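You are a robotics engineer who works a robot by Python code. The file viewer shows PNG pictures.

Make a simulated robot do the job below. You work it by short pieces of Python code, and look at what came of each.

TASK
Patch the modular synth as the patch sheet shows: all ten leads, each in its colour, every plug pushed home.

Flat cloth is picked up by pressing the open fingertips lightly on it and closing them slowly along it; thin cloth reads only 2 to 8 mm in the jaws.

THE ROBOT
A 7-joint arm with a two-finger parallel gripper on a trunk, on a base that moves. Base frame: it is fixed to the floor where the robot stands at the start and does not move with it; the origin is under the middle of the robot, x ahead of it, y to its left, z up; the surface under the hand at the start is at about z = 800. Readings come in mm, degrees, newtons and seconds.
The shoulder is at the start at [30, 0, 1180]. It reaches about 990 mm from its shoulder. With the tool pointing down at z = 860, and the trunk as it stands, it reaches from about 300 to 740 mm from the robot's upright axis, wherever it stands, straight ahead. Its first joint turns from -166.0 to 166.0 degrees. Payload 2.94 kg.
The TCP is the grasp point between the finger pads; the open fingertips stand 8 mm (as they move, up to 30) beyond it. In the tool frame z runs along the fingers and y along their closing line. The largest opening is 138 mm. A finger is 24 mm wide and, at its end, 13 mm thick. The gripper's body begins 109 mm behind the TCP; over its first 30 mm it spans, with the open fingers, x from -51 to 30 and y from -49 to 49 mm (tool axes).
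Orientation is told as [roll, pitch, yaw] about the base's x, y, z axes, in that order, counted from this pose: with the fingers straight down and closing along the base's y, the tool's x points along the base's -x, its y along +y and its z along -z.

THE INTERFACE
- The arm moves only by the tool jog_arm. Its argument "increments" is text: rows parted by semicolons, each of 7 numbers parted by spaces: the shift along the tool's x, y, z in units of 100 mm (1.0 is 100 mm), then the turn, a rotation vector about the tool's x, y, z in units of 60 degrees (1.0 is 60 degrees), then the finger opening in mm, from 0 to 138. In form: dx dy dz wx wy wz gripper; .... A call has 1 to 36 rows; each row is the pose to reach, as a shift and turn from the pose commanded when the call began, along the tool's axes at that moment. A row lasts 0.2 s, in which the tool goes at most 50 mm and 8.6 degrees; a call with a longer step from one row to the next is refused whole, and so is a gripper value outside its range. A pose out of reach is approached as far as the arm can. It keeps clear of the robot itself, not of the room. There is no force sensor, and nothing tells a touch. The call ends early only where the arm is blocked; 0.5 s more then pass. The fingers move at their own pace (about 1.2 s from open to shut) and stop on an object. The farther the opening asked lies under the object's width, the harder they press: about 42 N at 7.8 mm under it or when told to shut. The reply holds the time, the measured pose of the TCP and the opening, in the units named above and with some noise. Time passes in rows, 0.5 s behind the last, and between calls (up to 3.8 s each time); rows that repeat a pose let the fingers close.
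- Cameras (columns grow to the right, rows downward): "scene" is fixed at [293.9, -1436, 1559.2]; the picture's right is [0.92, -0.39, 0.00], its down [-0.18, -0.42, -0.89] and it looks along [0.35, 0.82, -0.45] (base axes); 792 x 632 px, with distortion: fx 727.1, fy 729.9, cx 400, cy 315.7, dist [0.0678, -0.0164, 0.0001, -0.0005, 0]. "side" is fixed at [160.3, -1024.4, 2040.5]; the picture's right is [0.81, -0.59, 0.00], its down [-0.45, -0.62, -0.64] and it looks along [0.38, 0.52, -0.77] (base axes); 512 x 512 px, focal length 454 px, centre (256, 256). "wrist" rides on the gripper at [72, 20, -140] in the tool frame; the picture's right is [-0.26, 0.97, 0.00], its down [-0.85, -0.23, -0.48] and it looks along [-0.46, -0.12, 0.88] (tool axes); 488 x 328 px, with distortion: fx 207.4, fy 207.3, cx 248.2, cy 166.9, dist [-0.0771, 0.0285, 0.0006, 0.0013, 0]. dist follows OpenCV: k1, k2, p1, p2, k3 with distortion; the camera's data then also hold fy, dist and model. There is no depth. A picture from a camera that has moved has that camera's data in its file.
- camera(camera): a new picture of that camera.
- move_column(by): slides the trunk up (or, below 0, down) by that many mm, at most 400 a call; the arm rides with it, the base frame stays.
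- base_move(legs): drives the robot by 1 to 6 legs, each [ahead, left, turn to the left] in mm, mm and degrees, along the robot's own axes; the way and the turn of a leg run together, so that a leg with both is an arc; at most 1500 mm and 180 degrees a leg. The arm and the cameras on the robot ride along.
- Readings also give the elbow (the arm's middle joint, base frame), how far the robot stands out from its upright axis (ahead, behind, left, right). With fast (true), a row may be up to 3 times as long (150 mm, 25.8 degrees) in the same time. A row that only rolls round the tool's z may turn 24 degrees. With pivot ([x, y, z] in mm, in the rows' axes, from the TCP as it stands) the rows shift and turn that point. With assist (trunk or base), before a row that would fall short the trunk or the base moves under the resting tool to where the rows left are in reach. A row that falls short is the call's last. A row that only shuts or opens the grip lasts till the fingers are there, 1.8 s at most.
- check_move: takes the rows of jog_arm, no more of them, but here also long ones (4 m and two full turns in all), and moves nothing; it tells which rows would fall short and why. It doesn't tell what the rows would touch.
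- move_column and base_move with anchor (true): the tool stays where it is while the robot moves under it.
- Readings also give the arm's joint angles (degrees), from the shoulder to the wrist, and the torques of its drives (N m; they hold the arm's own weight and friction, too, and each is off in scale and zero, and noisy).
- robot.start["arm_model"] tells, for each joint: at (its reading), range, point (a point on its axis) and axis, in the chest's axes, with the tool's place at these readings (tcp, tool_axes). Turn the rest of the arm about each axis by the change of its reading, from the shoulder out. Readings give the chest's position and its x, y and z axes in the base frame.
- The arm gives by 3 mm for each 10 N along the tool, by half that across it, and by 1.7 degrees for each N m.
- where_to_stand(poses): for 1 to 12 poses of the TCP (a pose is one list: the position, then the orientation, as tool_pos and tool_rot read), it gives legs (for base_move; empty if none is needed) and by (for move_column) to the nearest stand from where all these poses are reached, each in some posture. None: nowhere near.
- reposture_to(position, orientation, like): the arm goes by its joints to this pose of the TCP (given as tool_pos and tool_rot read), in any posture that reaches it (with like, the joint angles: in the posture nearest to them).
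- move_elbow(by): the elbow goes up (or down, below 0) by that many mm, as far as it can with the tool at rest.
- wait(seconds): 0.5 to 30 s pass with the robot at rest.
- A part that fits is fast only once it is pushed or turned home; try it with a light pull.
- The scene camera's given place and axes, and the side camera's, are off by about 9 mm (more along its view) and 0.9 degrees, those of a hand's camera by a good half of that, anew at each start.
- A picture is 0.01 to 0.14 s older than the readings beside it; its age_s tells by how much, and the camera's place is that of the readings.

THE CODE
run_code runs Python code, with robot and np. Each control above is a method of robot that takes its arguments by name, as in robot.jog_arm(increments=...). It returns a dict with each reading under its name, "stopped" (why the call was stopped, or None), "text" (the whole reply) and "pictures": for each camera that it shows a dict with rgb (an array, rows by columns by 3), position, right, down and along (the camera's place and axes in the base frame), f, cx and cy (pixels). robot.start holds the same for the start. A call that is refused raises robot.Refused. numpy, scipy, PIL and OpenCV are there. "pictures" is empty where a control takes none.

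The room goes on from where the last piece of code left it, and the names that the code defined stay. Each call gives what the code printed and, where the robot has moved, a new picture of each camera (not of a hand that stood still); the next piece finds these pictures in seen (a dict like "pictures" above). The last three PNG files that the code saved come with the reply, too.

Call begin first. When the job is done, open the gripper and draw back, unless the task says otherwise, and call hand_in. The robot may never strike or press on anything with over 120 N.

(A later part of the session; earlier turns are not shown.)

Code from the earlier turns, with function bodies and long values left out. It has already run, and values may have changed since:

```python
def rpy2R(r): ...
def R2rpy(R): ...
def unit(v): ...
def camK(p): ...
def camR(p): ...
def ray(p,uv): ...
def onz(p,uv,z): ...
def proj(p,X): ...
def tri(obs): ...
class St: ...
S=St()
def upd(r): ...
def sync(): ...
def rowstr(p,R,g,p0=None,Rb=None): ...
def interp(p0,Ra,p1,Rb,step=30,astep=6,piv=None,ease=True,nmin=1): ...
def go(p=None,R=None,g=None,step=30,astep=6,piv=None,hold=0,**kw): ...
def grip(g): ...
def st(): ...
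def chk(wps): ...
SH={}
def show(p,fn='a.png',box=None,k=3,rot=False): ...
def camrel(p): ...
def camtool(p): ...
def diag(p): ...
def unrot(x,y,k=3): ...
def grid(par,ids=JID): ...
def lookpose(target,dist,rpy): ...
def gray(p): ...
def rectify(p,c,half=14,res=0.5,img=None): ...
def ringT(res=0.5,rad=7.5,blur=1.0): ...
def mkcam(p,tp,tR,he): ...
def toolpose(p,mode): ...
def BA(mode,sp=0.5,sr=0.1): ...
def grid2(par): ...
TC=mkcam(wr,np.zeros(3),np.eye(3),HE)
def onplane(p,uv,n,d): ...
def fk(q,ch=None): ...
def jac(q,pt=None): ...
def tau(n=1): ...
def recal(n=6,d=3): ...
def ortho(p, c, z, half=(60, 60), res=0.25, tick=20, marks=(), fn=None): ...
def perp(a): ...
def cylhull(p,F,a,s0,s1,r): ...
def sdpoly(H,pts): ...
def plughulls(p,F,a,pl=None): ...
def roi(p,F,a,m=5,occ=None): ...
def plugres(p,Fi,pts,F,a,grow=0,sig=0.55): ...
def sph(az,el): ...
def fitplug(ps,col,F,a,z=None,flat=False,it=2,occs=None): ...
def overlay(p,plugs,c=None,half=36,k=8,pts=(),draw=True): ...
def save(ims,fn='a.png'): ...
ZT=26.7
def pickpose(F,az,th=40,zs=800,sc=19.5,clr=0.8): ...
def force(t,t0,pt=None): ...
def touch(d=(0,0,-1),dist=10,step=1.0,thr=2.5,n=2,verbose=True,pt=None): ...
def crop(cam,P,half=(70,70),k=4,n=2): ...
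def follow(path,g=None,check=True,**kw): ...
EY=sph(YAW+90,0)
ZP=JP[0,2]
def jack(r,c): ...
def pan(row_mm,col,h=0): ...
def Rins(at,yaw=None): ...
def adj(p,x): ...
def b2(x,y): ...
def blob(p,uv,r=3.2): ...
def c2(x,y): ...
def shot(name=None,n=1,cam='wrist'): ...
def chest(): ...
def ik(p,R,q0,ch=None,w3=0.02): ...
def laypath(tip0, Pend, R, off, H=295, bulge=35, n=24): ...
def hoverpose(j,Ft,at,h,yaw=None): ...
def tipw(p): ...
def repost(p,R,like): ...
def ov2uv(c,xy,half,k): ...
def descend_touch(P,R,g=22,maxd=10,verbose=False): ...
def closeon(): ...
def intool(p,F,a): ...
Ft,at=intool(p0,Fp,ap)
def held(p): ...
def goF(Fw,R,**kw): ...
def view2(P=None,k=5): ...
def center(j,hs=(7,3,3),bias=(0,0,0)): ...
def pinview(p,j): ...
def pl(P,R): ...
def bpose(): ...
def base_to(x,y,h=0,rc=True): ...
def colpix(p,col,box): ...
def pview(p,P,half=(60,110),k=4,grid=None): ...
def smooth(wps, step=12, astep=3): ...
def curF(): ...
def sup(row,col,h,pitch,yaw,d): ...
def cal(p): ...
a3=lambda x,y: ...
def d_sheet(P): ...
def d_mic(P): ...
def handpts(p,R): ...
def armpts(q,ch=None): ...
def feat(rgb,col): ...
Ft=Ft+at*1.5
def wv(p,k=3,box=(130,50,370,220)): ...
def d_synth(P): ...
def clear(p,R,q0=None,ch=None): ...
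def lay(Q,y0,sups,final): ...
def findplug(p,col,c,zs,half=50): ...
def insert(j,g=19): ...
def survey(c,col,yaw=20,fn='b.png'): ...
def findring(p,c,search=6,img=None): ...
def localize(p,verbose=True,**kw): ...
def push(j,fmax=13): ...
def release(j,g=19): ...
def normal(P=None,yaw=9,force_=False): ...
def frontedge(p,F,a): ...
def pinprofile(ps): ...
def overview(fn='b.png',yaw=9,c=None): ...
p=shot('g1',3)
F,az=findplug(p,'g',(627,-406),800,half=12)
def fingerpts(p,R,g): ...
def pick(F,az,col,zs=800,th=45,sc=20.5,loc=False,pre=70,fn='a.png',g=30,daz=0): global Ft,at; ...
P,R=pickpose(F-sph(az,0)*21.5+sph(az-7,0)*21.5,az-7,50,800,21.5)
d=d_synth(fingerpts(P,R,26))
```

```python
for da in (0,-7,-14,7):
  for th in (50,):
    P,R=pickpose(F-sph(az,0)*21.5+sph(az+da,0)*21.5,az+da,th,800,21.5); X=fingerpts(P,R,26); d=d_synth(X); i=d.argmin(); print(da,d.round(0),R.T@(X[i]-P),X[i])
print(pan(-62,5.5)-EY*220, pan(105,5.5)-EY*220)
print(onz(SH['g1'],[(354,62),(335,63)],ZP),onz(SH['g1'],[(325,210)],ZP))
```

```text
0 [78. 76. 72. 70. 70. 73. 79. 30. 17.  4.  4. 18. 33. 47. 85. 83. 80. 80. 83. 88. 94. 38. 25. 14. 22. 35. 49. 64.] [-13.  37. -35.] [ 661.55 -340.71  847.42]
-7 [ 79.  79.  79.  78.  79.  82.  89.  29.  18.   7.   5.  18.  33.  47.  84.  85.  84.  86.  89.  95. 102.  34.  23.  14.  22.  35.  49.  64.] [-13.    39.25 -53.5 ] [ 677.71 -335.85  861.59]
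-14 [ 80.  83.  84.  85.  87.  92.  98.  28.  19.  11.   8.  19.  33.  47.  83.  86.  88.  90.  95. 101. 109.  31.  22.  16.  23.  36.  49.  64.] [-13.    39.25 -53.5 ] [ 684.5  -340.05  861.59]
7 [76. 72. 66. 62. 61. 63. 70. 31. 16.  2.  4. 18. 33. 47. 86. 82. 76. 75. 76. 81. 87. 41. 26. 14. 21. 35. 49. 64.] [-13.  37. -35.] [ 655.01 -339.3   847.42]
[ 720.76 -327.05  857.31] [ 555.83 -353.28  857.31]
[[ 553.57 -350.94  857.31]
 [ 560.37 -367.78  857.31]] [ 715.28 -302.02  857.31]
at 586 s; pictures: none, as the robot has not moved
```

```python
def vpick(F,az,col,flip=False,pitch=0,zs=800,g=26):
    # plain grasp for moving a lead; the plug ends up across the fingers
    global Ft,at
    def pp(F,az):
        R=rpy2R([0,pitch,az+(0 if flip else 180)]); C=np.array([F[0],F[1],zs+0.8])-sph(az,0)*12
        low=np.array([12*np.sign(-pitch) if pitch else 0,0,ZT+1]); P=C-R@low
        if pitch: P=P+np.r_[(R@(low-np.array([0,0,ZT])))[:2],0]*0.25
        return P,R
    F=np.array([F[0],F[1],zs+6.]); P,R=pp(F,az); go(P+[0,0,80],R,g=g); go(P+[0,0,20],step=15)
    p=shot('h',2); F1,a1,inf=fitplug([p],col,F,sph(az,0),z=zs+6,flat=True); print('hover fit',F1,inf)
    if np.linalg.norm(F1-F)>6 or abs((inf['az']-az+180)%360-180)>10:
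        save([overlay(p,[(F1,a1)],half=50,k=6)],'a.png'); raise RuntimeError('hover fit differs')
    P,R=pp(F1,inf['az']); P=P+np.r_[(S.p-p['ep'])[:2],0.5]; descend_touch(P,R)
    Ft=S.R.T@(F1-shot()['ep']); Ft[1]=0; at=S.R.T@a1; at[1]=0; at=unit(at); closeon(); go(S.p+[0,0,25],step=10); print(Ft,at,S.w)
def Rflat(psi):
    # hand pose that keeps the held plug level with its cable toward psi
    a=-sph(psi,0); y=np.cross([0,0,-1.],a)*np.sign(at[0]); Wm=np.array([a,y,np.cross(a,y)]).T; Tm=np.array([at,[0,1,0],np.cross(at,[0,1,0])]).T
    return Wm@Tm.T
def sflat(x,y,h,psi,d=58): return (np.array([x,y,800+h])-sph(psi,0)*d,Rflat(psi))
def putdown(F,psi):
    R=Rflat(psi); goF([F[0],F[1],814],R,step=8); ok,f=touch(dist=14,step=1.5,verbose=False,thr=2); print('set down',ok,f,curF())
    grip(15); grip(24); go(S.p+[0,0,60],step=15)
vpick(F,az,'g'); print(R2rpy(Rflat(32)),R2rpy(S.R))
follow(smooth([([660,-400,930],Rflat(30)),([660,-440,1135],Rflat(10)),sflat(720,-555,335,-20)],step=13)); go(hold=4); upd(robot.wait(seconds=2)); st()
a=shot('hs',2,'scene'); b=shot('hd',2,'side'); save([pview(a,[700,-550,960],(70,130),3),pview(b,[700,-550,960],(50,70),5)])
```

```text
hover fit [ 628.83 -404.18  806.  ] {'rms': 0.134, 'grow': -0.44, 'az': -148.7, 'el': 0.0}
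touch True 3.3 z-P -0.0
width 11.6
[11.86  0.   23.28] [1. 0. 0.] 11.6
[ 0.  0. 32.] [ 0.   0.  31.3]
cmd [ 676.65 -539.22 1158.28] [  0.   0. -20.] meas [ 676.8 -540.4 1157.4] [ -0.1   0.2 -19.7] w 11.6 q [16.3 25.9 -7.4 77.5  3.1 76.9 -4.1] elb [361.6, -400.4, 1473.4] t 610.8
at 611 s; pictures: scene, wrist, side, a.png
```

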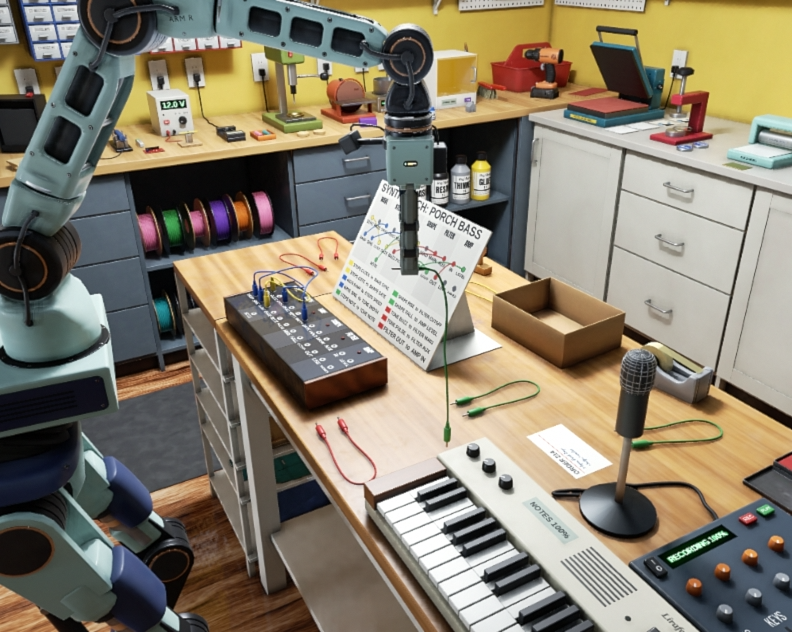

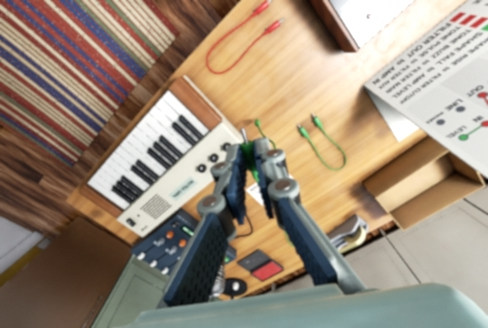

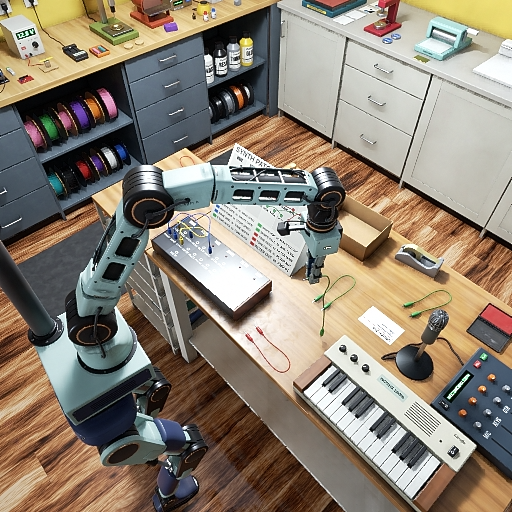

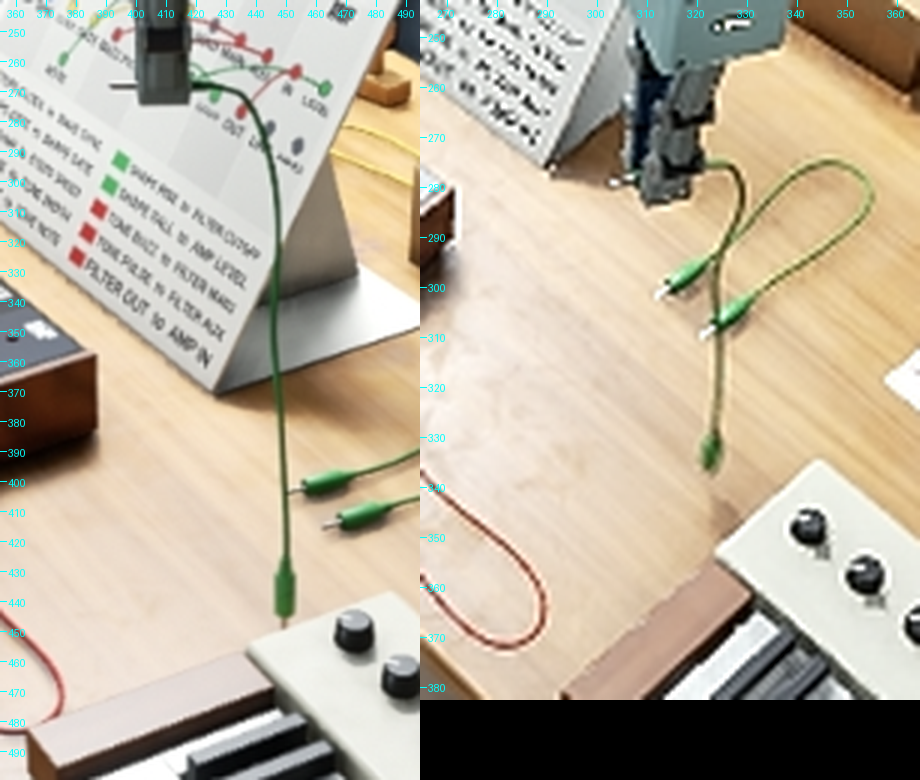

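```python
tip,e=tri([(a,(449.3,449)),(b,(323,338))]); print(tip,e,tip-curF())
def stage_right():
    follow(smooth([sflat(712,-535,318,-20,62),sflat(718,-475,255,0),sflat(712,-420,195,25),sflat(680,-405,140,55),sflat(660,-450,75,78),([652,-545,830],Rflat(85))],step=11))
    putdown((652,-545),85)
    go([670,-500,920],[0,5,85],g=70); p=shot('stg',3); return p
p=stage_right(); F,az=findplug(p,'g',(652,-545),800,half=15)
ortho(p,(680,-480),806,(110,130),0.33,20,marks=[F,F-sph(az,0)*36],fn='a.png');
```

```text
[ 736.4  -565.91  808.56] [[-0.1, 0.1], [0.1, -0.0]] [  70.9   -30.75 -326.44]
set down True 4.431316646532367 [ 652.  -545.   803.5]
found 252 [ 651.84 -546.26  806.  ] {'rms': 0.105, 'grow': -0.41, 'az': -95.6, 'el': 0.0}
at 640 s; pictures: scene, wrist, side, a.png
```

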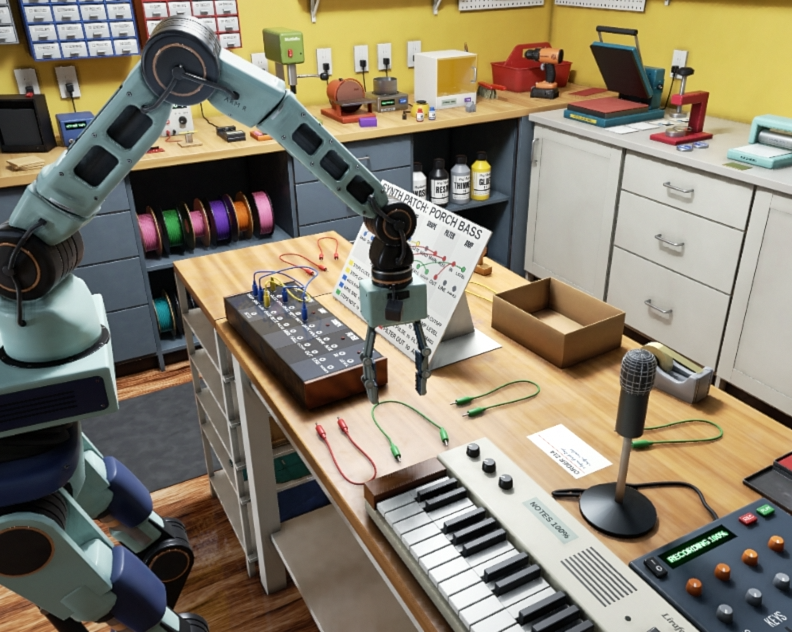

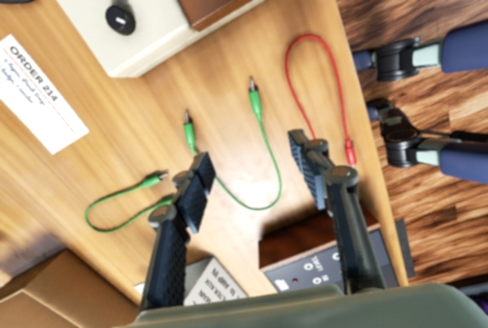

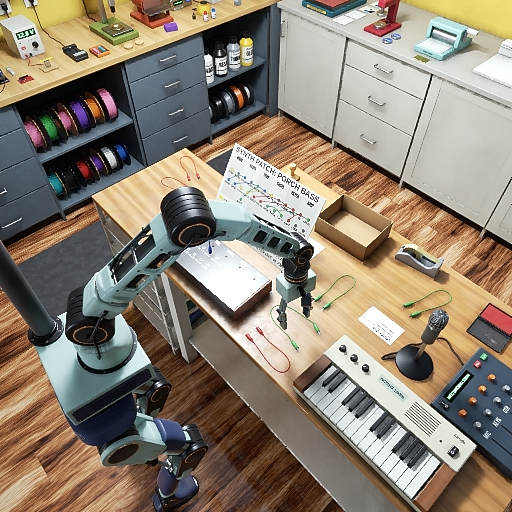

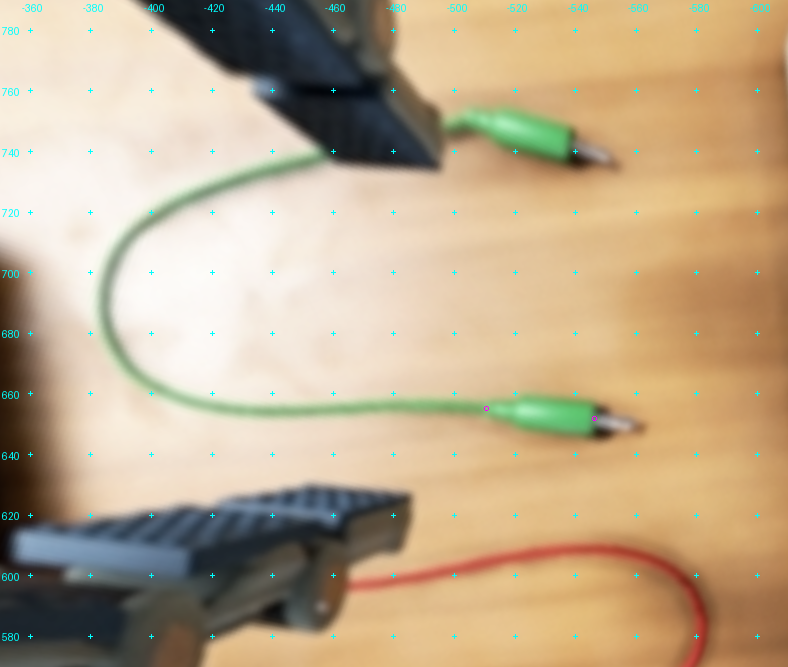

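```python
P,R=pickpose(F,az); print(clear(P,R),d_synth(fingerpts(P,R,30)).min())
pick(F,az,'g')
def carry_from_right():
    follow(smooth([([670,-500,930],[0,25,75]),([690,-480,1100],[0,-5,35]),([660,-450,1215],[0,-10,0])],step=14,astep=4))
    go([640,-440,1250],[0,-10,-30],step=15)
carry_from_right(); base_to(0,-100)
j=jack(2,2.5); yw=20
lay(pan(70,8.0),-55,[sup(25,6.6,232,-12,-55,52),sup(5,5.0,180,-25,-30,45),sup(30,3.4,125,-38,0,35)],[(j+[0,0,80],Rins(at,yw)),(j+[0,0,50],Rins(at,yw))])
def lateral(j,yw,hs=(46,38,31,25),apply=True):
    ps=[]
    for h in hs:
        goF(j+[0,0,h],Rins(at,yw),step=8); ps.append(shot(None,2))
    o,im=pinprofile(ps); print('pin lateral',o)
    v=np.array([x[0] for x in o])
    if apply and min(x[1] for x in o)>10 and np.ptp(v)<0.6 and abs(v.mean())<1.6: Ft[1]+=v.mean(); print('applied',v.mean().round(2))
    return im
im=lateral(j,yw); save([im]+view2(pan(20,5,30),5),'b.png')
```

```text
{'q': [-4.0, 61.0, -0.0, 97.0, -64.0, 57.0, -27.0], 'e': 0.0, 'sheet': 127, 'synth': 31, 'mic': 343, 'zmin': 836} 79.80745253560923
hover fit [ 651.88 -544.69  806.  ] {'rms': 0.096, 'grow': -0.02, 'az': -95.1, 'el': 0.0}
touch True 4.9 z-P 0.5
pre fit [ 651.92 -546.2   806.  ] {'rms': 0.091, 'grow': -0.01, 'az': -95.6, 'el': 0.0} edge [0.5 1. ]
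in tool [ 5.87  0.25 38.64] [0.71 0.   0.71] theta 44.9 raw [ 5.87  0.05 38.63] [0.71 0.01 0.71]
offset from corner 4.22
width 11.7
Ft [ 5.89  0.4  38.58] w 11.7
base [  1.5 -99.1  -0. ] None out [525.0, 283.0, 283.0, 283.0]
recal [-0.74 -0.32  0.5 ] [-0.08  0.    0.02]
cmd [508.44 -39.61 938.78] [  0.   -44.95  20.  ] meas [507.1 -39.4 938.5] [  0.3 -44.7  19.7] w 11.7 q [-46.3  41.9 -51.3 140.9 -43.3 -52.6  43.2] elb [223.9, 66.7, 1420.5] t 687.4
pin lateral [(-0.16, 45), (-0.14, 35), (-0.1, 41)]
applied -0.13
at 690 s; pictures: scene, wrist, side, a.png, b.png
```

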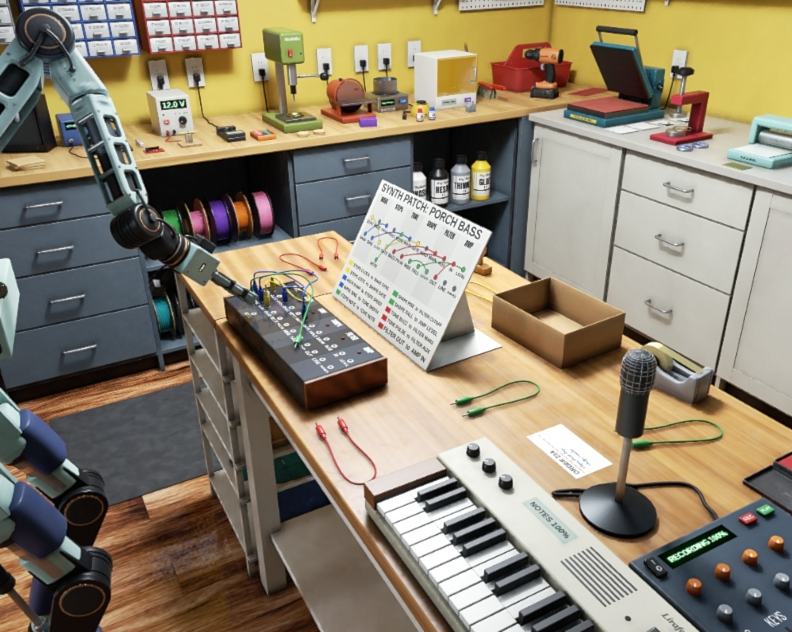

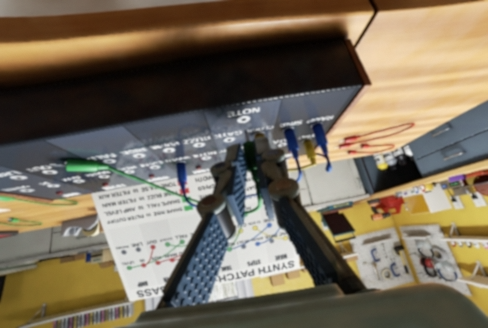

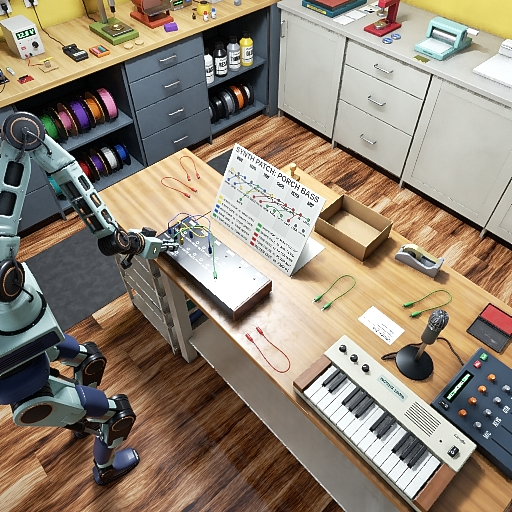

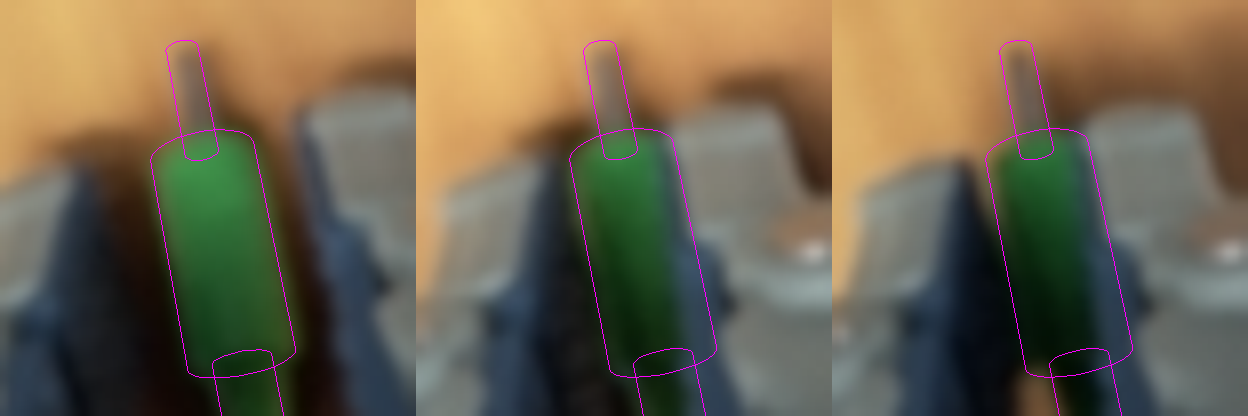

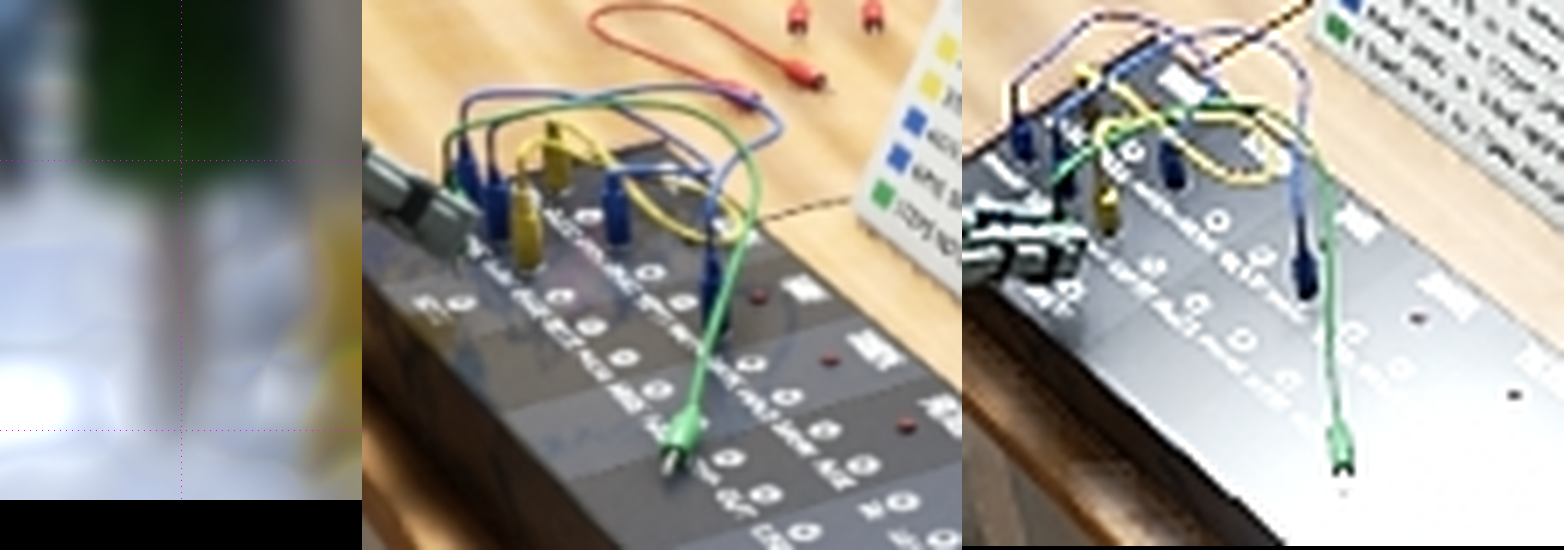

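```python
if insert(j):
    normal([500,-160,1130],20); F,az=survey(pan(62,7.8),'g')
```

```text
loc 3 rings [-1.16 -0.13  0.32 -0.01  0.   -0.05] rms px 0.03
tip-j [-0.83 -0.1   3.56] axis [-0.  0. -1.]
depth/force -0.2/-0 0.8/-0 2.6/1 3.7/2 5.4/2 6.7/2 7.1/2 7.6/4 8.5/6 11.1/6 12.0/6 13.2/7 13.4/10 13.1/11 13.4/15
home [  0.72   0.02 -13.42] [-1.68  1.92 15.4 ] w 11.7
cmd [486.41 -48.39 987.43] [ -0. -28.  20.] meas [487.7 -49.2 987.3] [  0.2 -27.9  19.8] w 19.5 q [-49.2  23.3 -53.6 133.4 -96.3 -27.   86.4] elb [153.6, 6.4, 1488.2] t 713.2
cmd [ 500. -160. 1130.] [ 0.  0. 20.] meas [ 499.7 -159.6 1129.5] [-0.   0.1 20. ] w 19.1 q [  4.8  17.1  -2.8  94.9   0.8  68.1 -27.9] elb [166.9, -115.5, 1502.8] t 720.5
loc 10 rings [ 0.43 -0.28 -0.67 -0.03 -0.04  0.03] rms px 0.08
found 196 [ 575.26 -210.19  863.31] {'rms': 0.13, 'grow': 0.07, 'az': -118.1, 'el': 0.0}
{'q': [-8.0, 71.0, -0.0, 54.0, -35.0, 86.0, -42.0], 'e': 0.0, 'sheet': 136, 'synth': 41, 'mic': 638, 'zmin': 898}
at 723 s; pictures: scene, wrist, side, a.png, b.png
```

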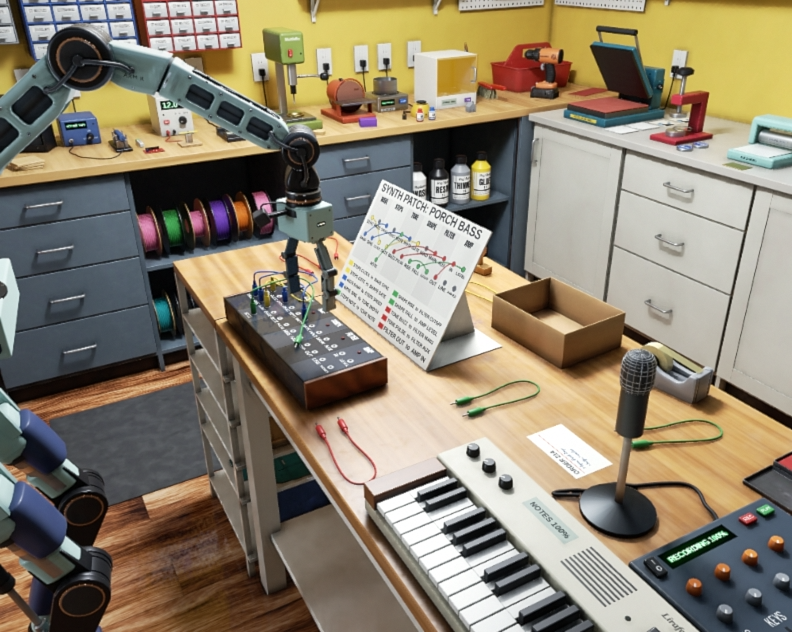

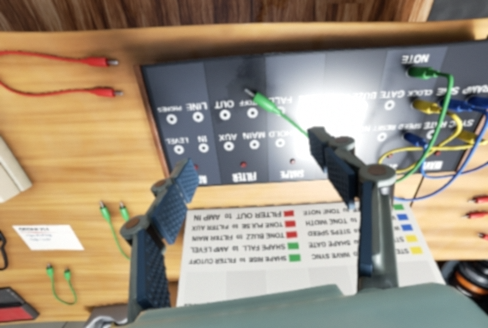

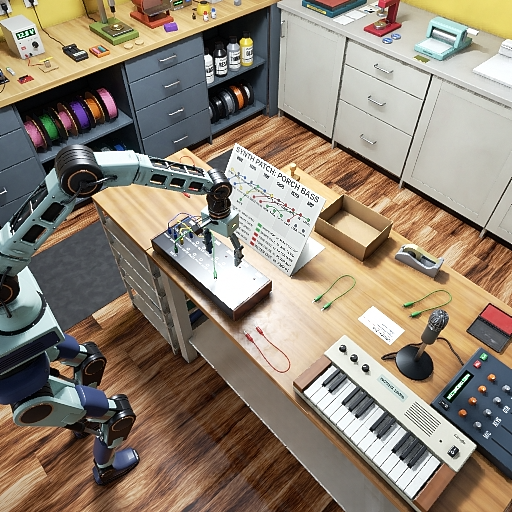

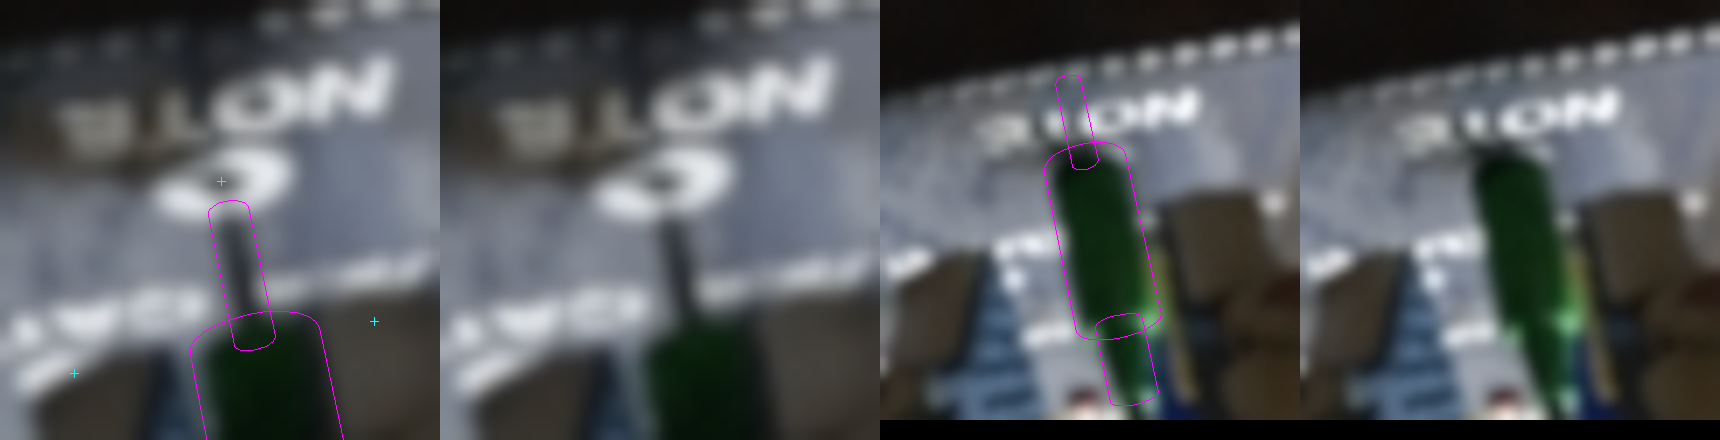

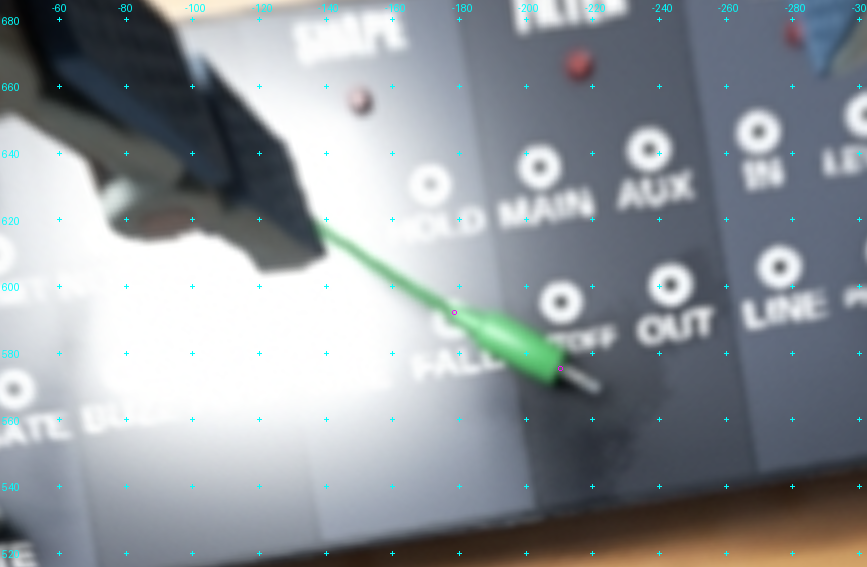

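```python
print(fitplug([SH['f1'],SH['in1']],'g',F,sph(az,0)))
go([590,-185,1010],[0,10,55],g=30)
pick(F,az,'g',zs=ZP,loc=True)
j=jack(0,4); yw=22
follow(smooth([(pan(55,7.3,100),[0,20,55]),(pan(35,5.5,140),[0,-25,35]),(pan(0,4,110),Rins(at,yw)),(pan(18,4,70),Rins(at,yw)),(pan(18,4,45),Rins(at,yw))]))
im=lateral(j,yw,hs=(42,36,30,24)); st(); save([im]+view2(pan(20,4,30),5),'b.png'); save([wv(shot(None,2))],'c.png')
```

```text
(array([ 574.82, -209.67,  863.7 ]), array([-0.48, -0.88,  0.01]), {'rms': 0.154, 'grow': 0.13, 'az': -118.4, 'el': 0.5})
hover fit [ 575.74 -209.18  863.31] {'rms': 0.123, 'grow': 1.05, 'az': -118.0, 'el': 0.0}
touch True 2.5 z-P 0.7
pre fit [ 575.57 -209.83  863.31] {'rms': 0.136, 'grow': 1.21, 'az': -118.2, 'el': 0.0} edge [0.9 0.9]
in tool [ 5.58  0.25 39.11] [0.71 0.   0.71] theta 44.8 raw [ 5.58 -0.08 39.11] [0.71 0.01 0.71]
offset from corner 3.72
width 11.9
Ft [ 5.72  0.4  38.75] w 11.9
pin lateral [(-0.46, 68), (-0.65, 58), (-0.78, 43)]
applied -0.63
cmd [595.54 -78.24 912.83] [ -0.   -44.84  22.  ] meas [596.5 -77.5 910.7] [  0.1 -45.   21.9] w 11.9 q [ 53.9  58.6  55.7 123.3  28.8 -22.7 -82.5] elb [236.4, -338.3, 1338.0] t 749.6
at 750 s; pictures: scene, wrist, side, a.png, b.png, c.png
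```

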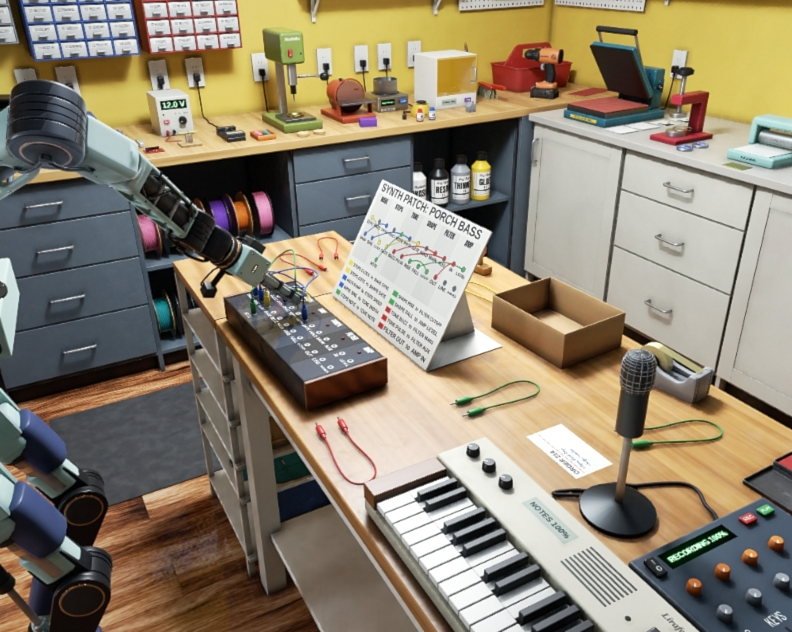

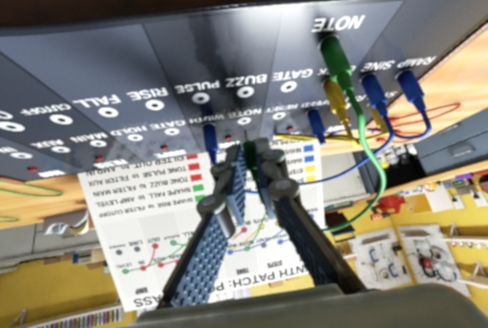

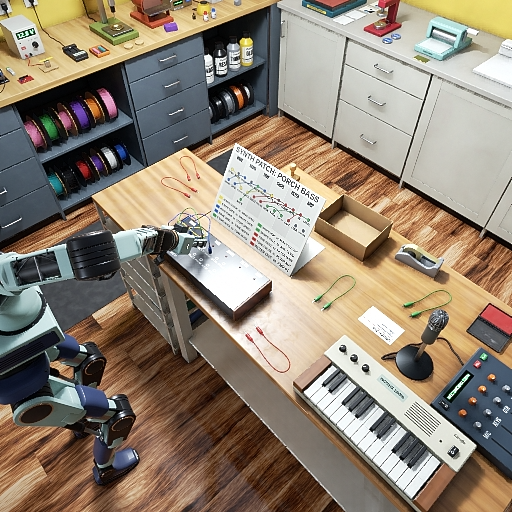

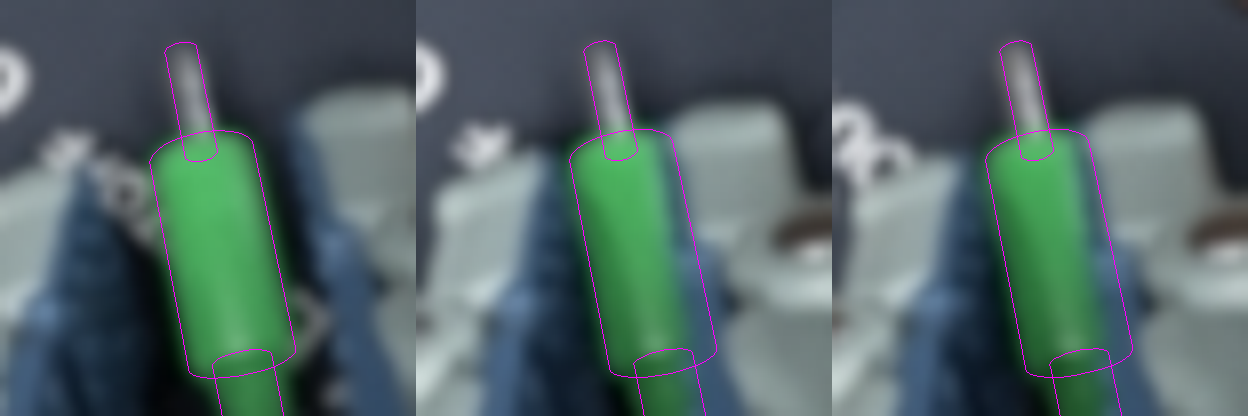

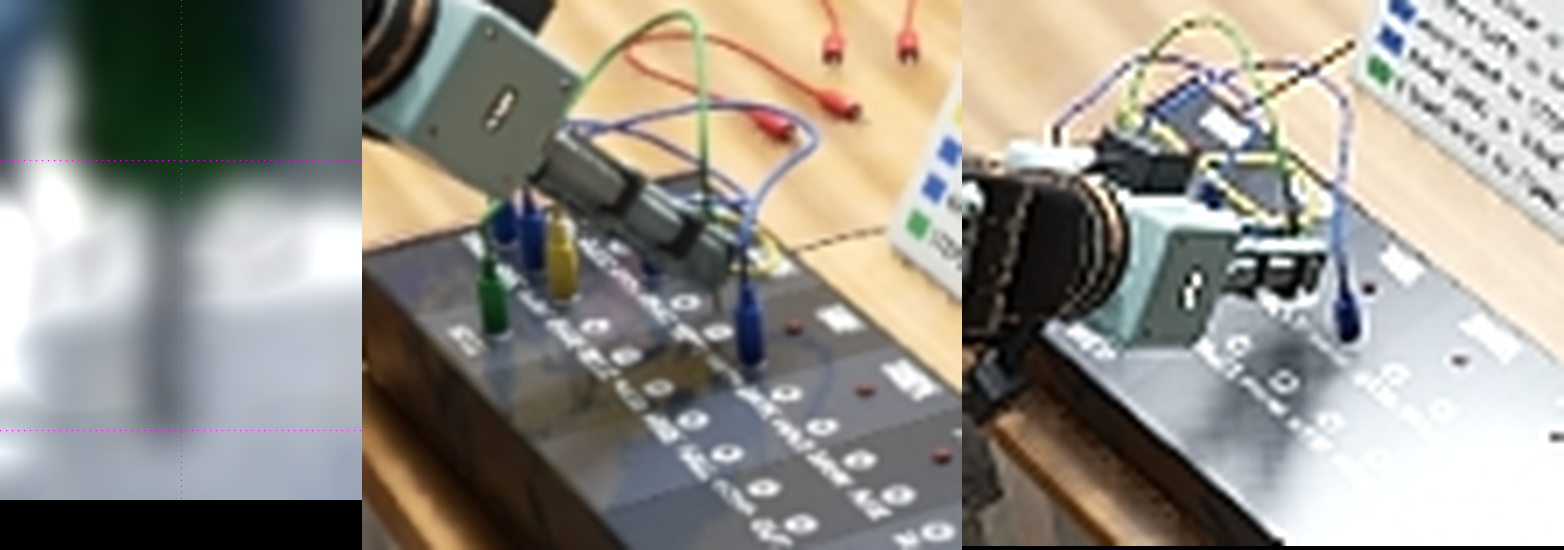

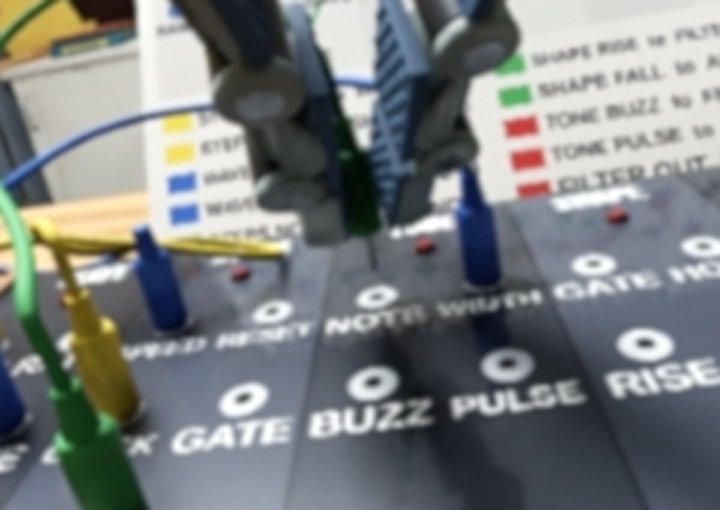

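```python
if insert(j,g=18):
    go(S.p+[0,-20,70]); overview(c=pan(20,3.5)); save(view2(pan(20,4,40),6),'c.png')
```

```text
loc 10 rings [-0.55 -0.74 -0.28  0.09 -0.09 -0.02] rms px 0.09
tip-j [-0.9  -0.35  3.07] axis [ 0.  0. -1.]
depth/force -0.8/0 0.0/1 0.9/2 2.9/2 3.8/2 6.1/2 6.9/2 7.8/3 8.1/5 8.8/5 10.9/5 12.7/5 13.3/7 13.3/10 13.3/12 13.2/16
home [  0.32  -0.02 -13.23] [ 4.34 -0.56 16.09] w 11.9
cmd [572.37 -85.87 986.85] [  0. -28.  22.] meas [573.9 -85.2 987. ] [ -0.1 -27.9  22.2] w 17.7 q [  2.9  24.8  -1.6 116.7  45.1  18.  -67.1] elb [211.1, -111.9, 1477.5] t 771.6
at 775 s; pictures: scene, wrist, side, a.png, b.png, c.png
```

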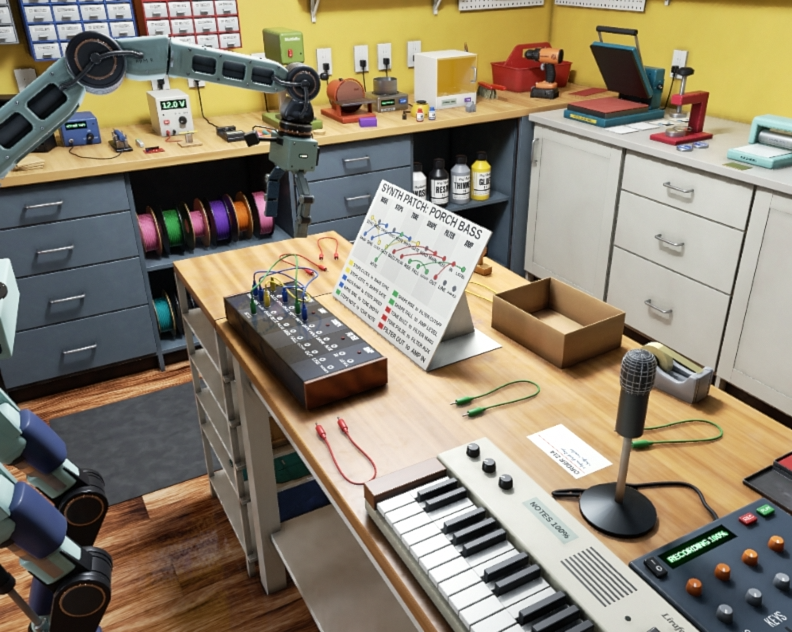

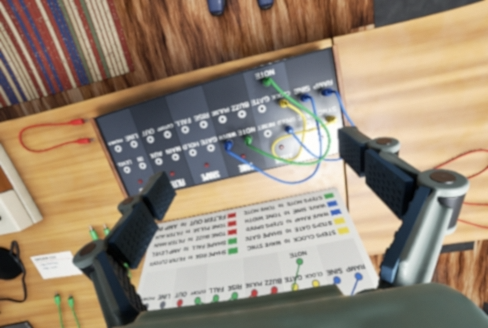

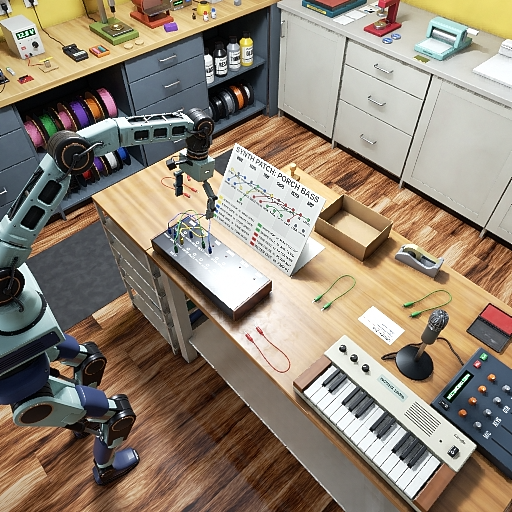

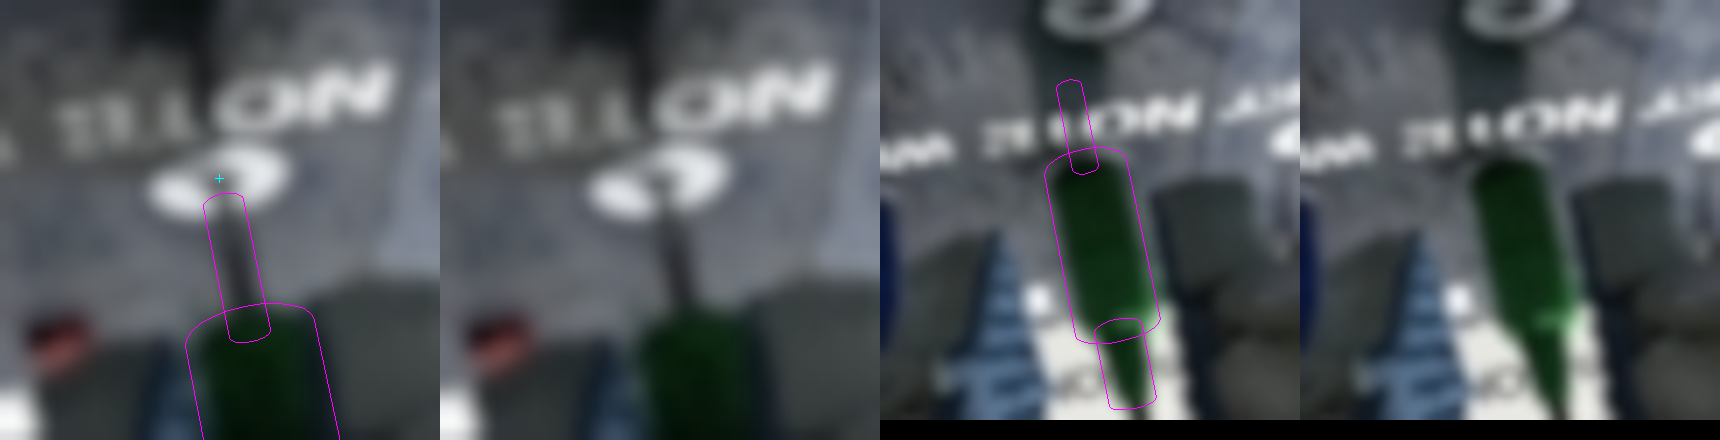

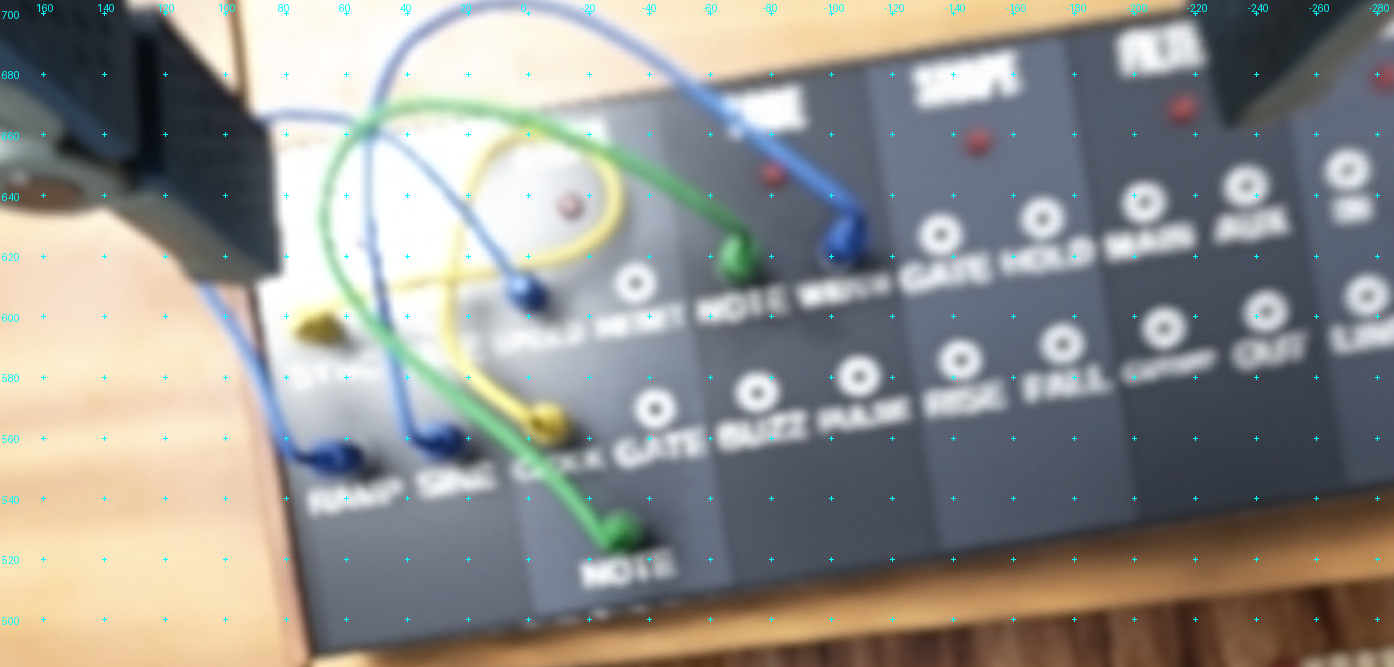

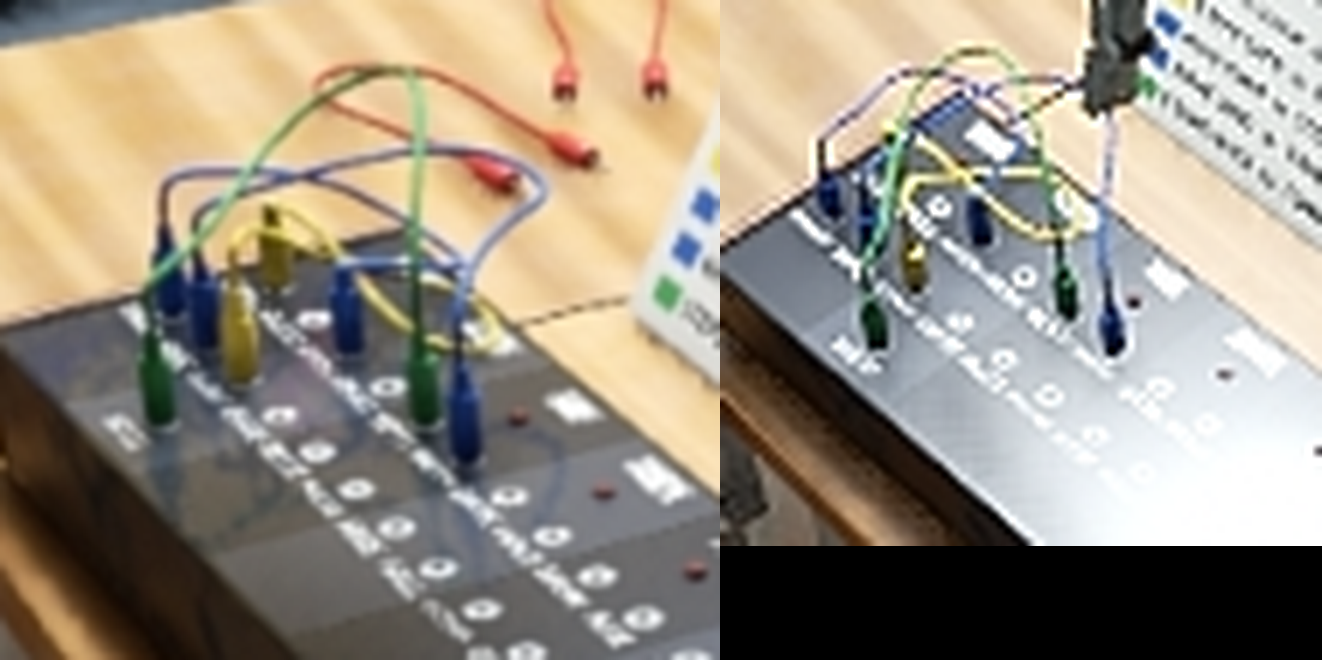

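```python
go([480,-100,1180],[0,0,0],g=138); st()
base_to(0,880,rc=False)
go(S.p+[0,0,0],[0,-25,0]); p=shot('aisle',2); st(); show(p,'a.png',k=3,rot=True)
```

```text
cmd [ 480. -100. 1180.] [0. 0. 0.] meas [ 480.1  -99.2 1179.4] [ 0.  -0.2  0.2] w 137.6 q [-24.   12.6 -28.   94.5   6.1  74.2  -5.3] elb [135.3, -70.1, 1512.2] t 776.6
base [ -4.6 876.8  -0.1] None out [533.0, 283.0, 283.0, 283.0]
cmd [ 479.5  879.1 1179.2] [  0. -25.  -0.] meas [ 479.5  879.2 1179.6] [  0.1 -25.3  -0.2] w 137.6 q [-32.   -6.4 -29.5 118.2  -5.8  42.1   5.7] elb [26.5, 857.1, 1524.6] t 787.1
at 787 s; pictures: scene, wrist, side, a.png
```

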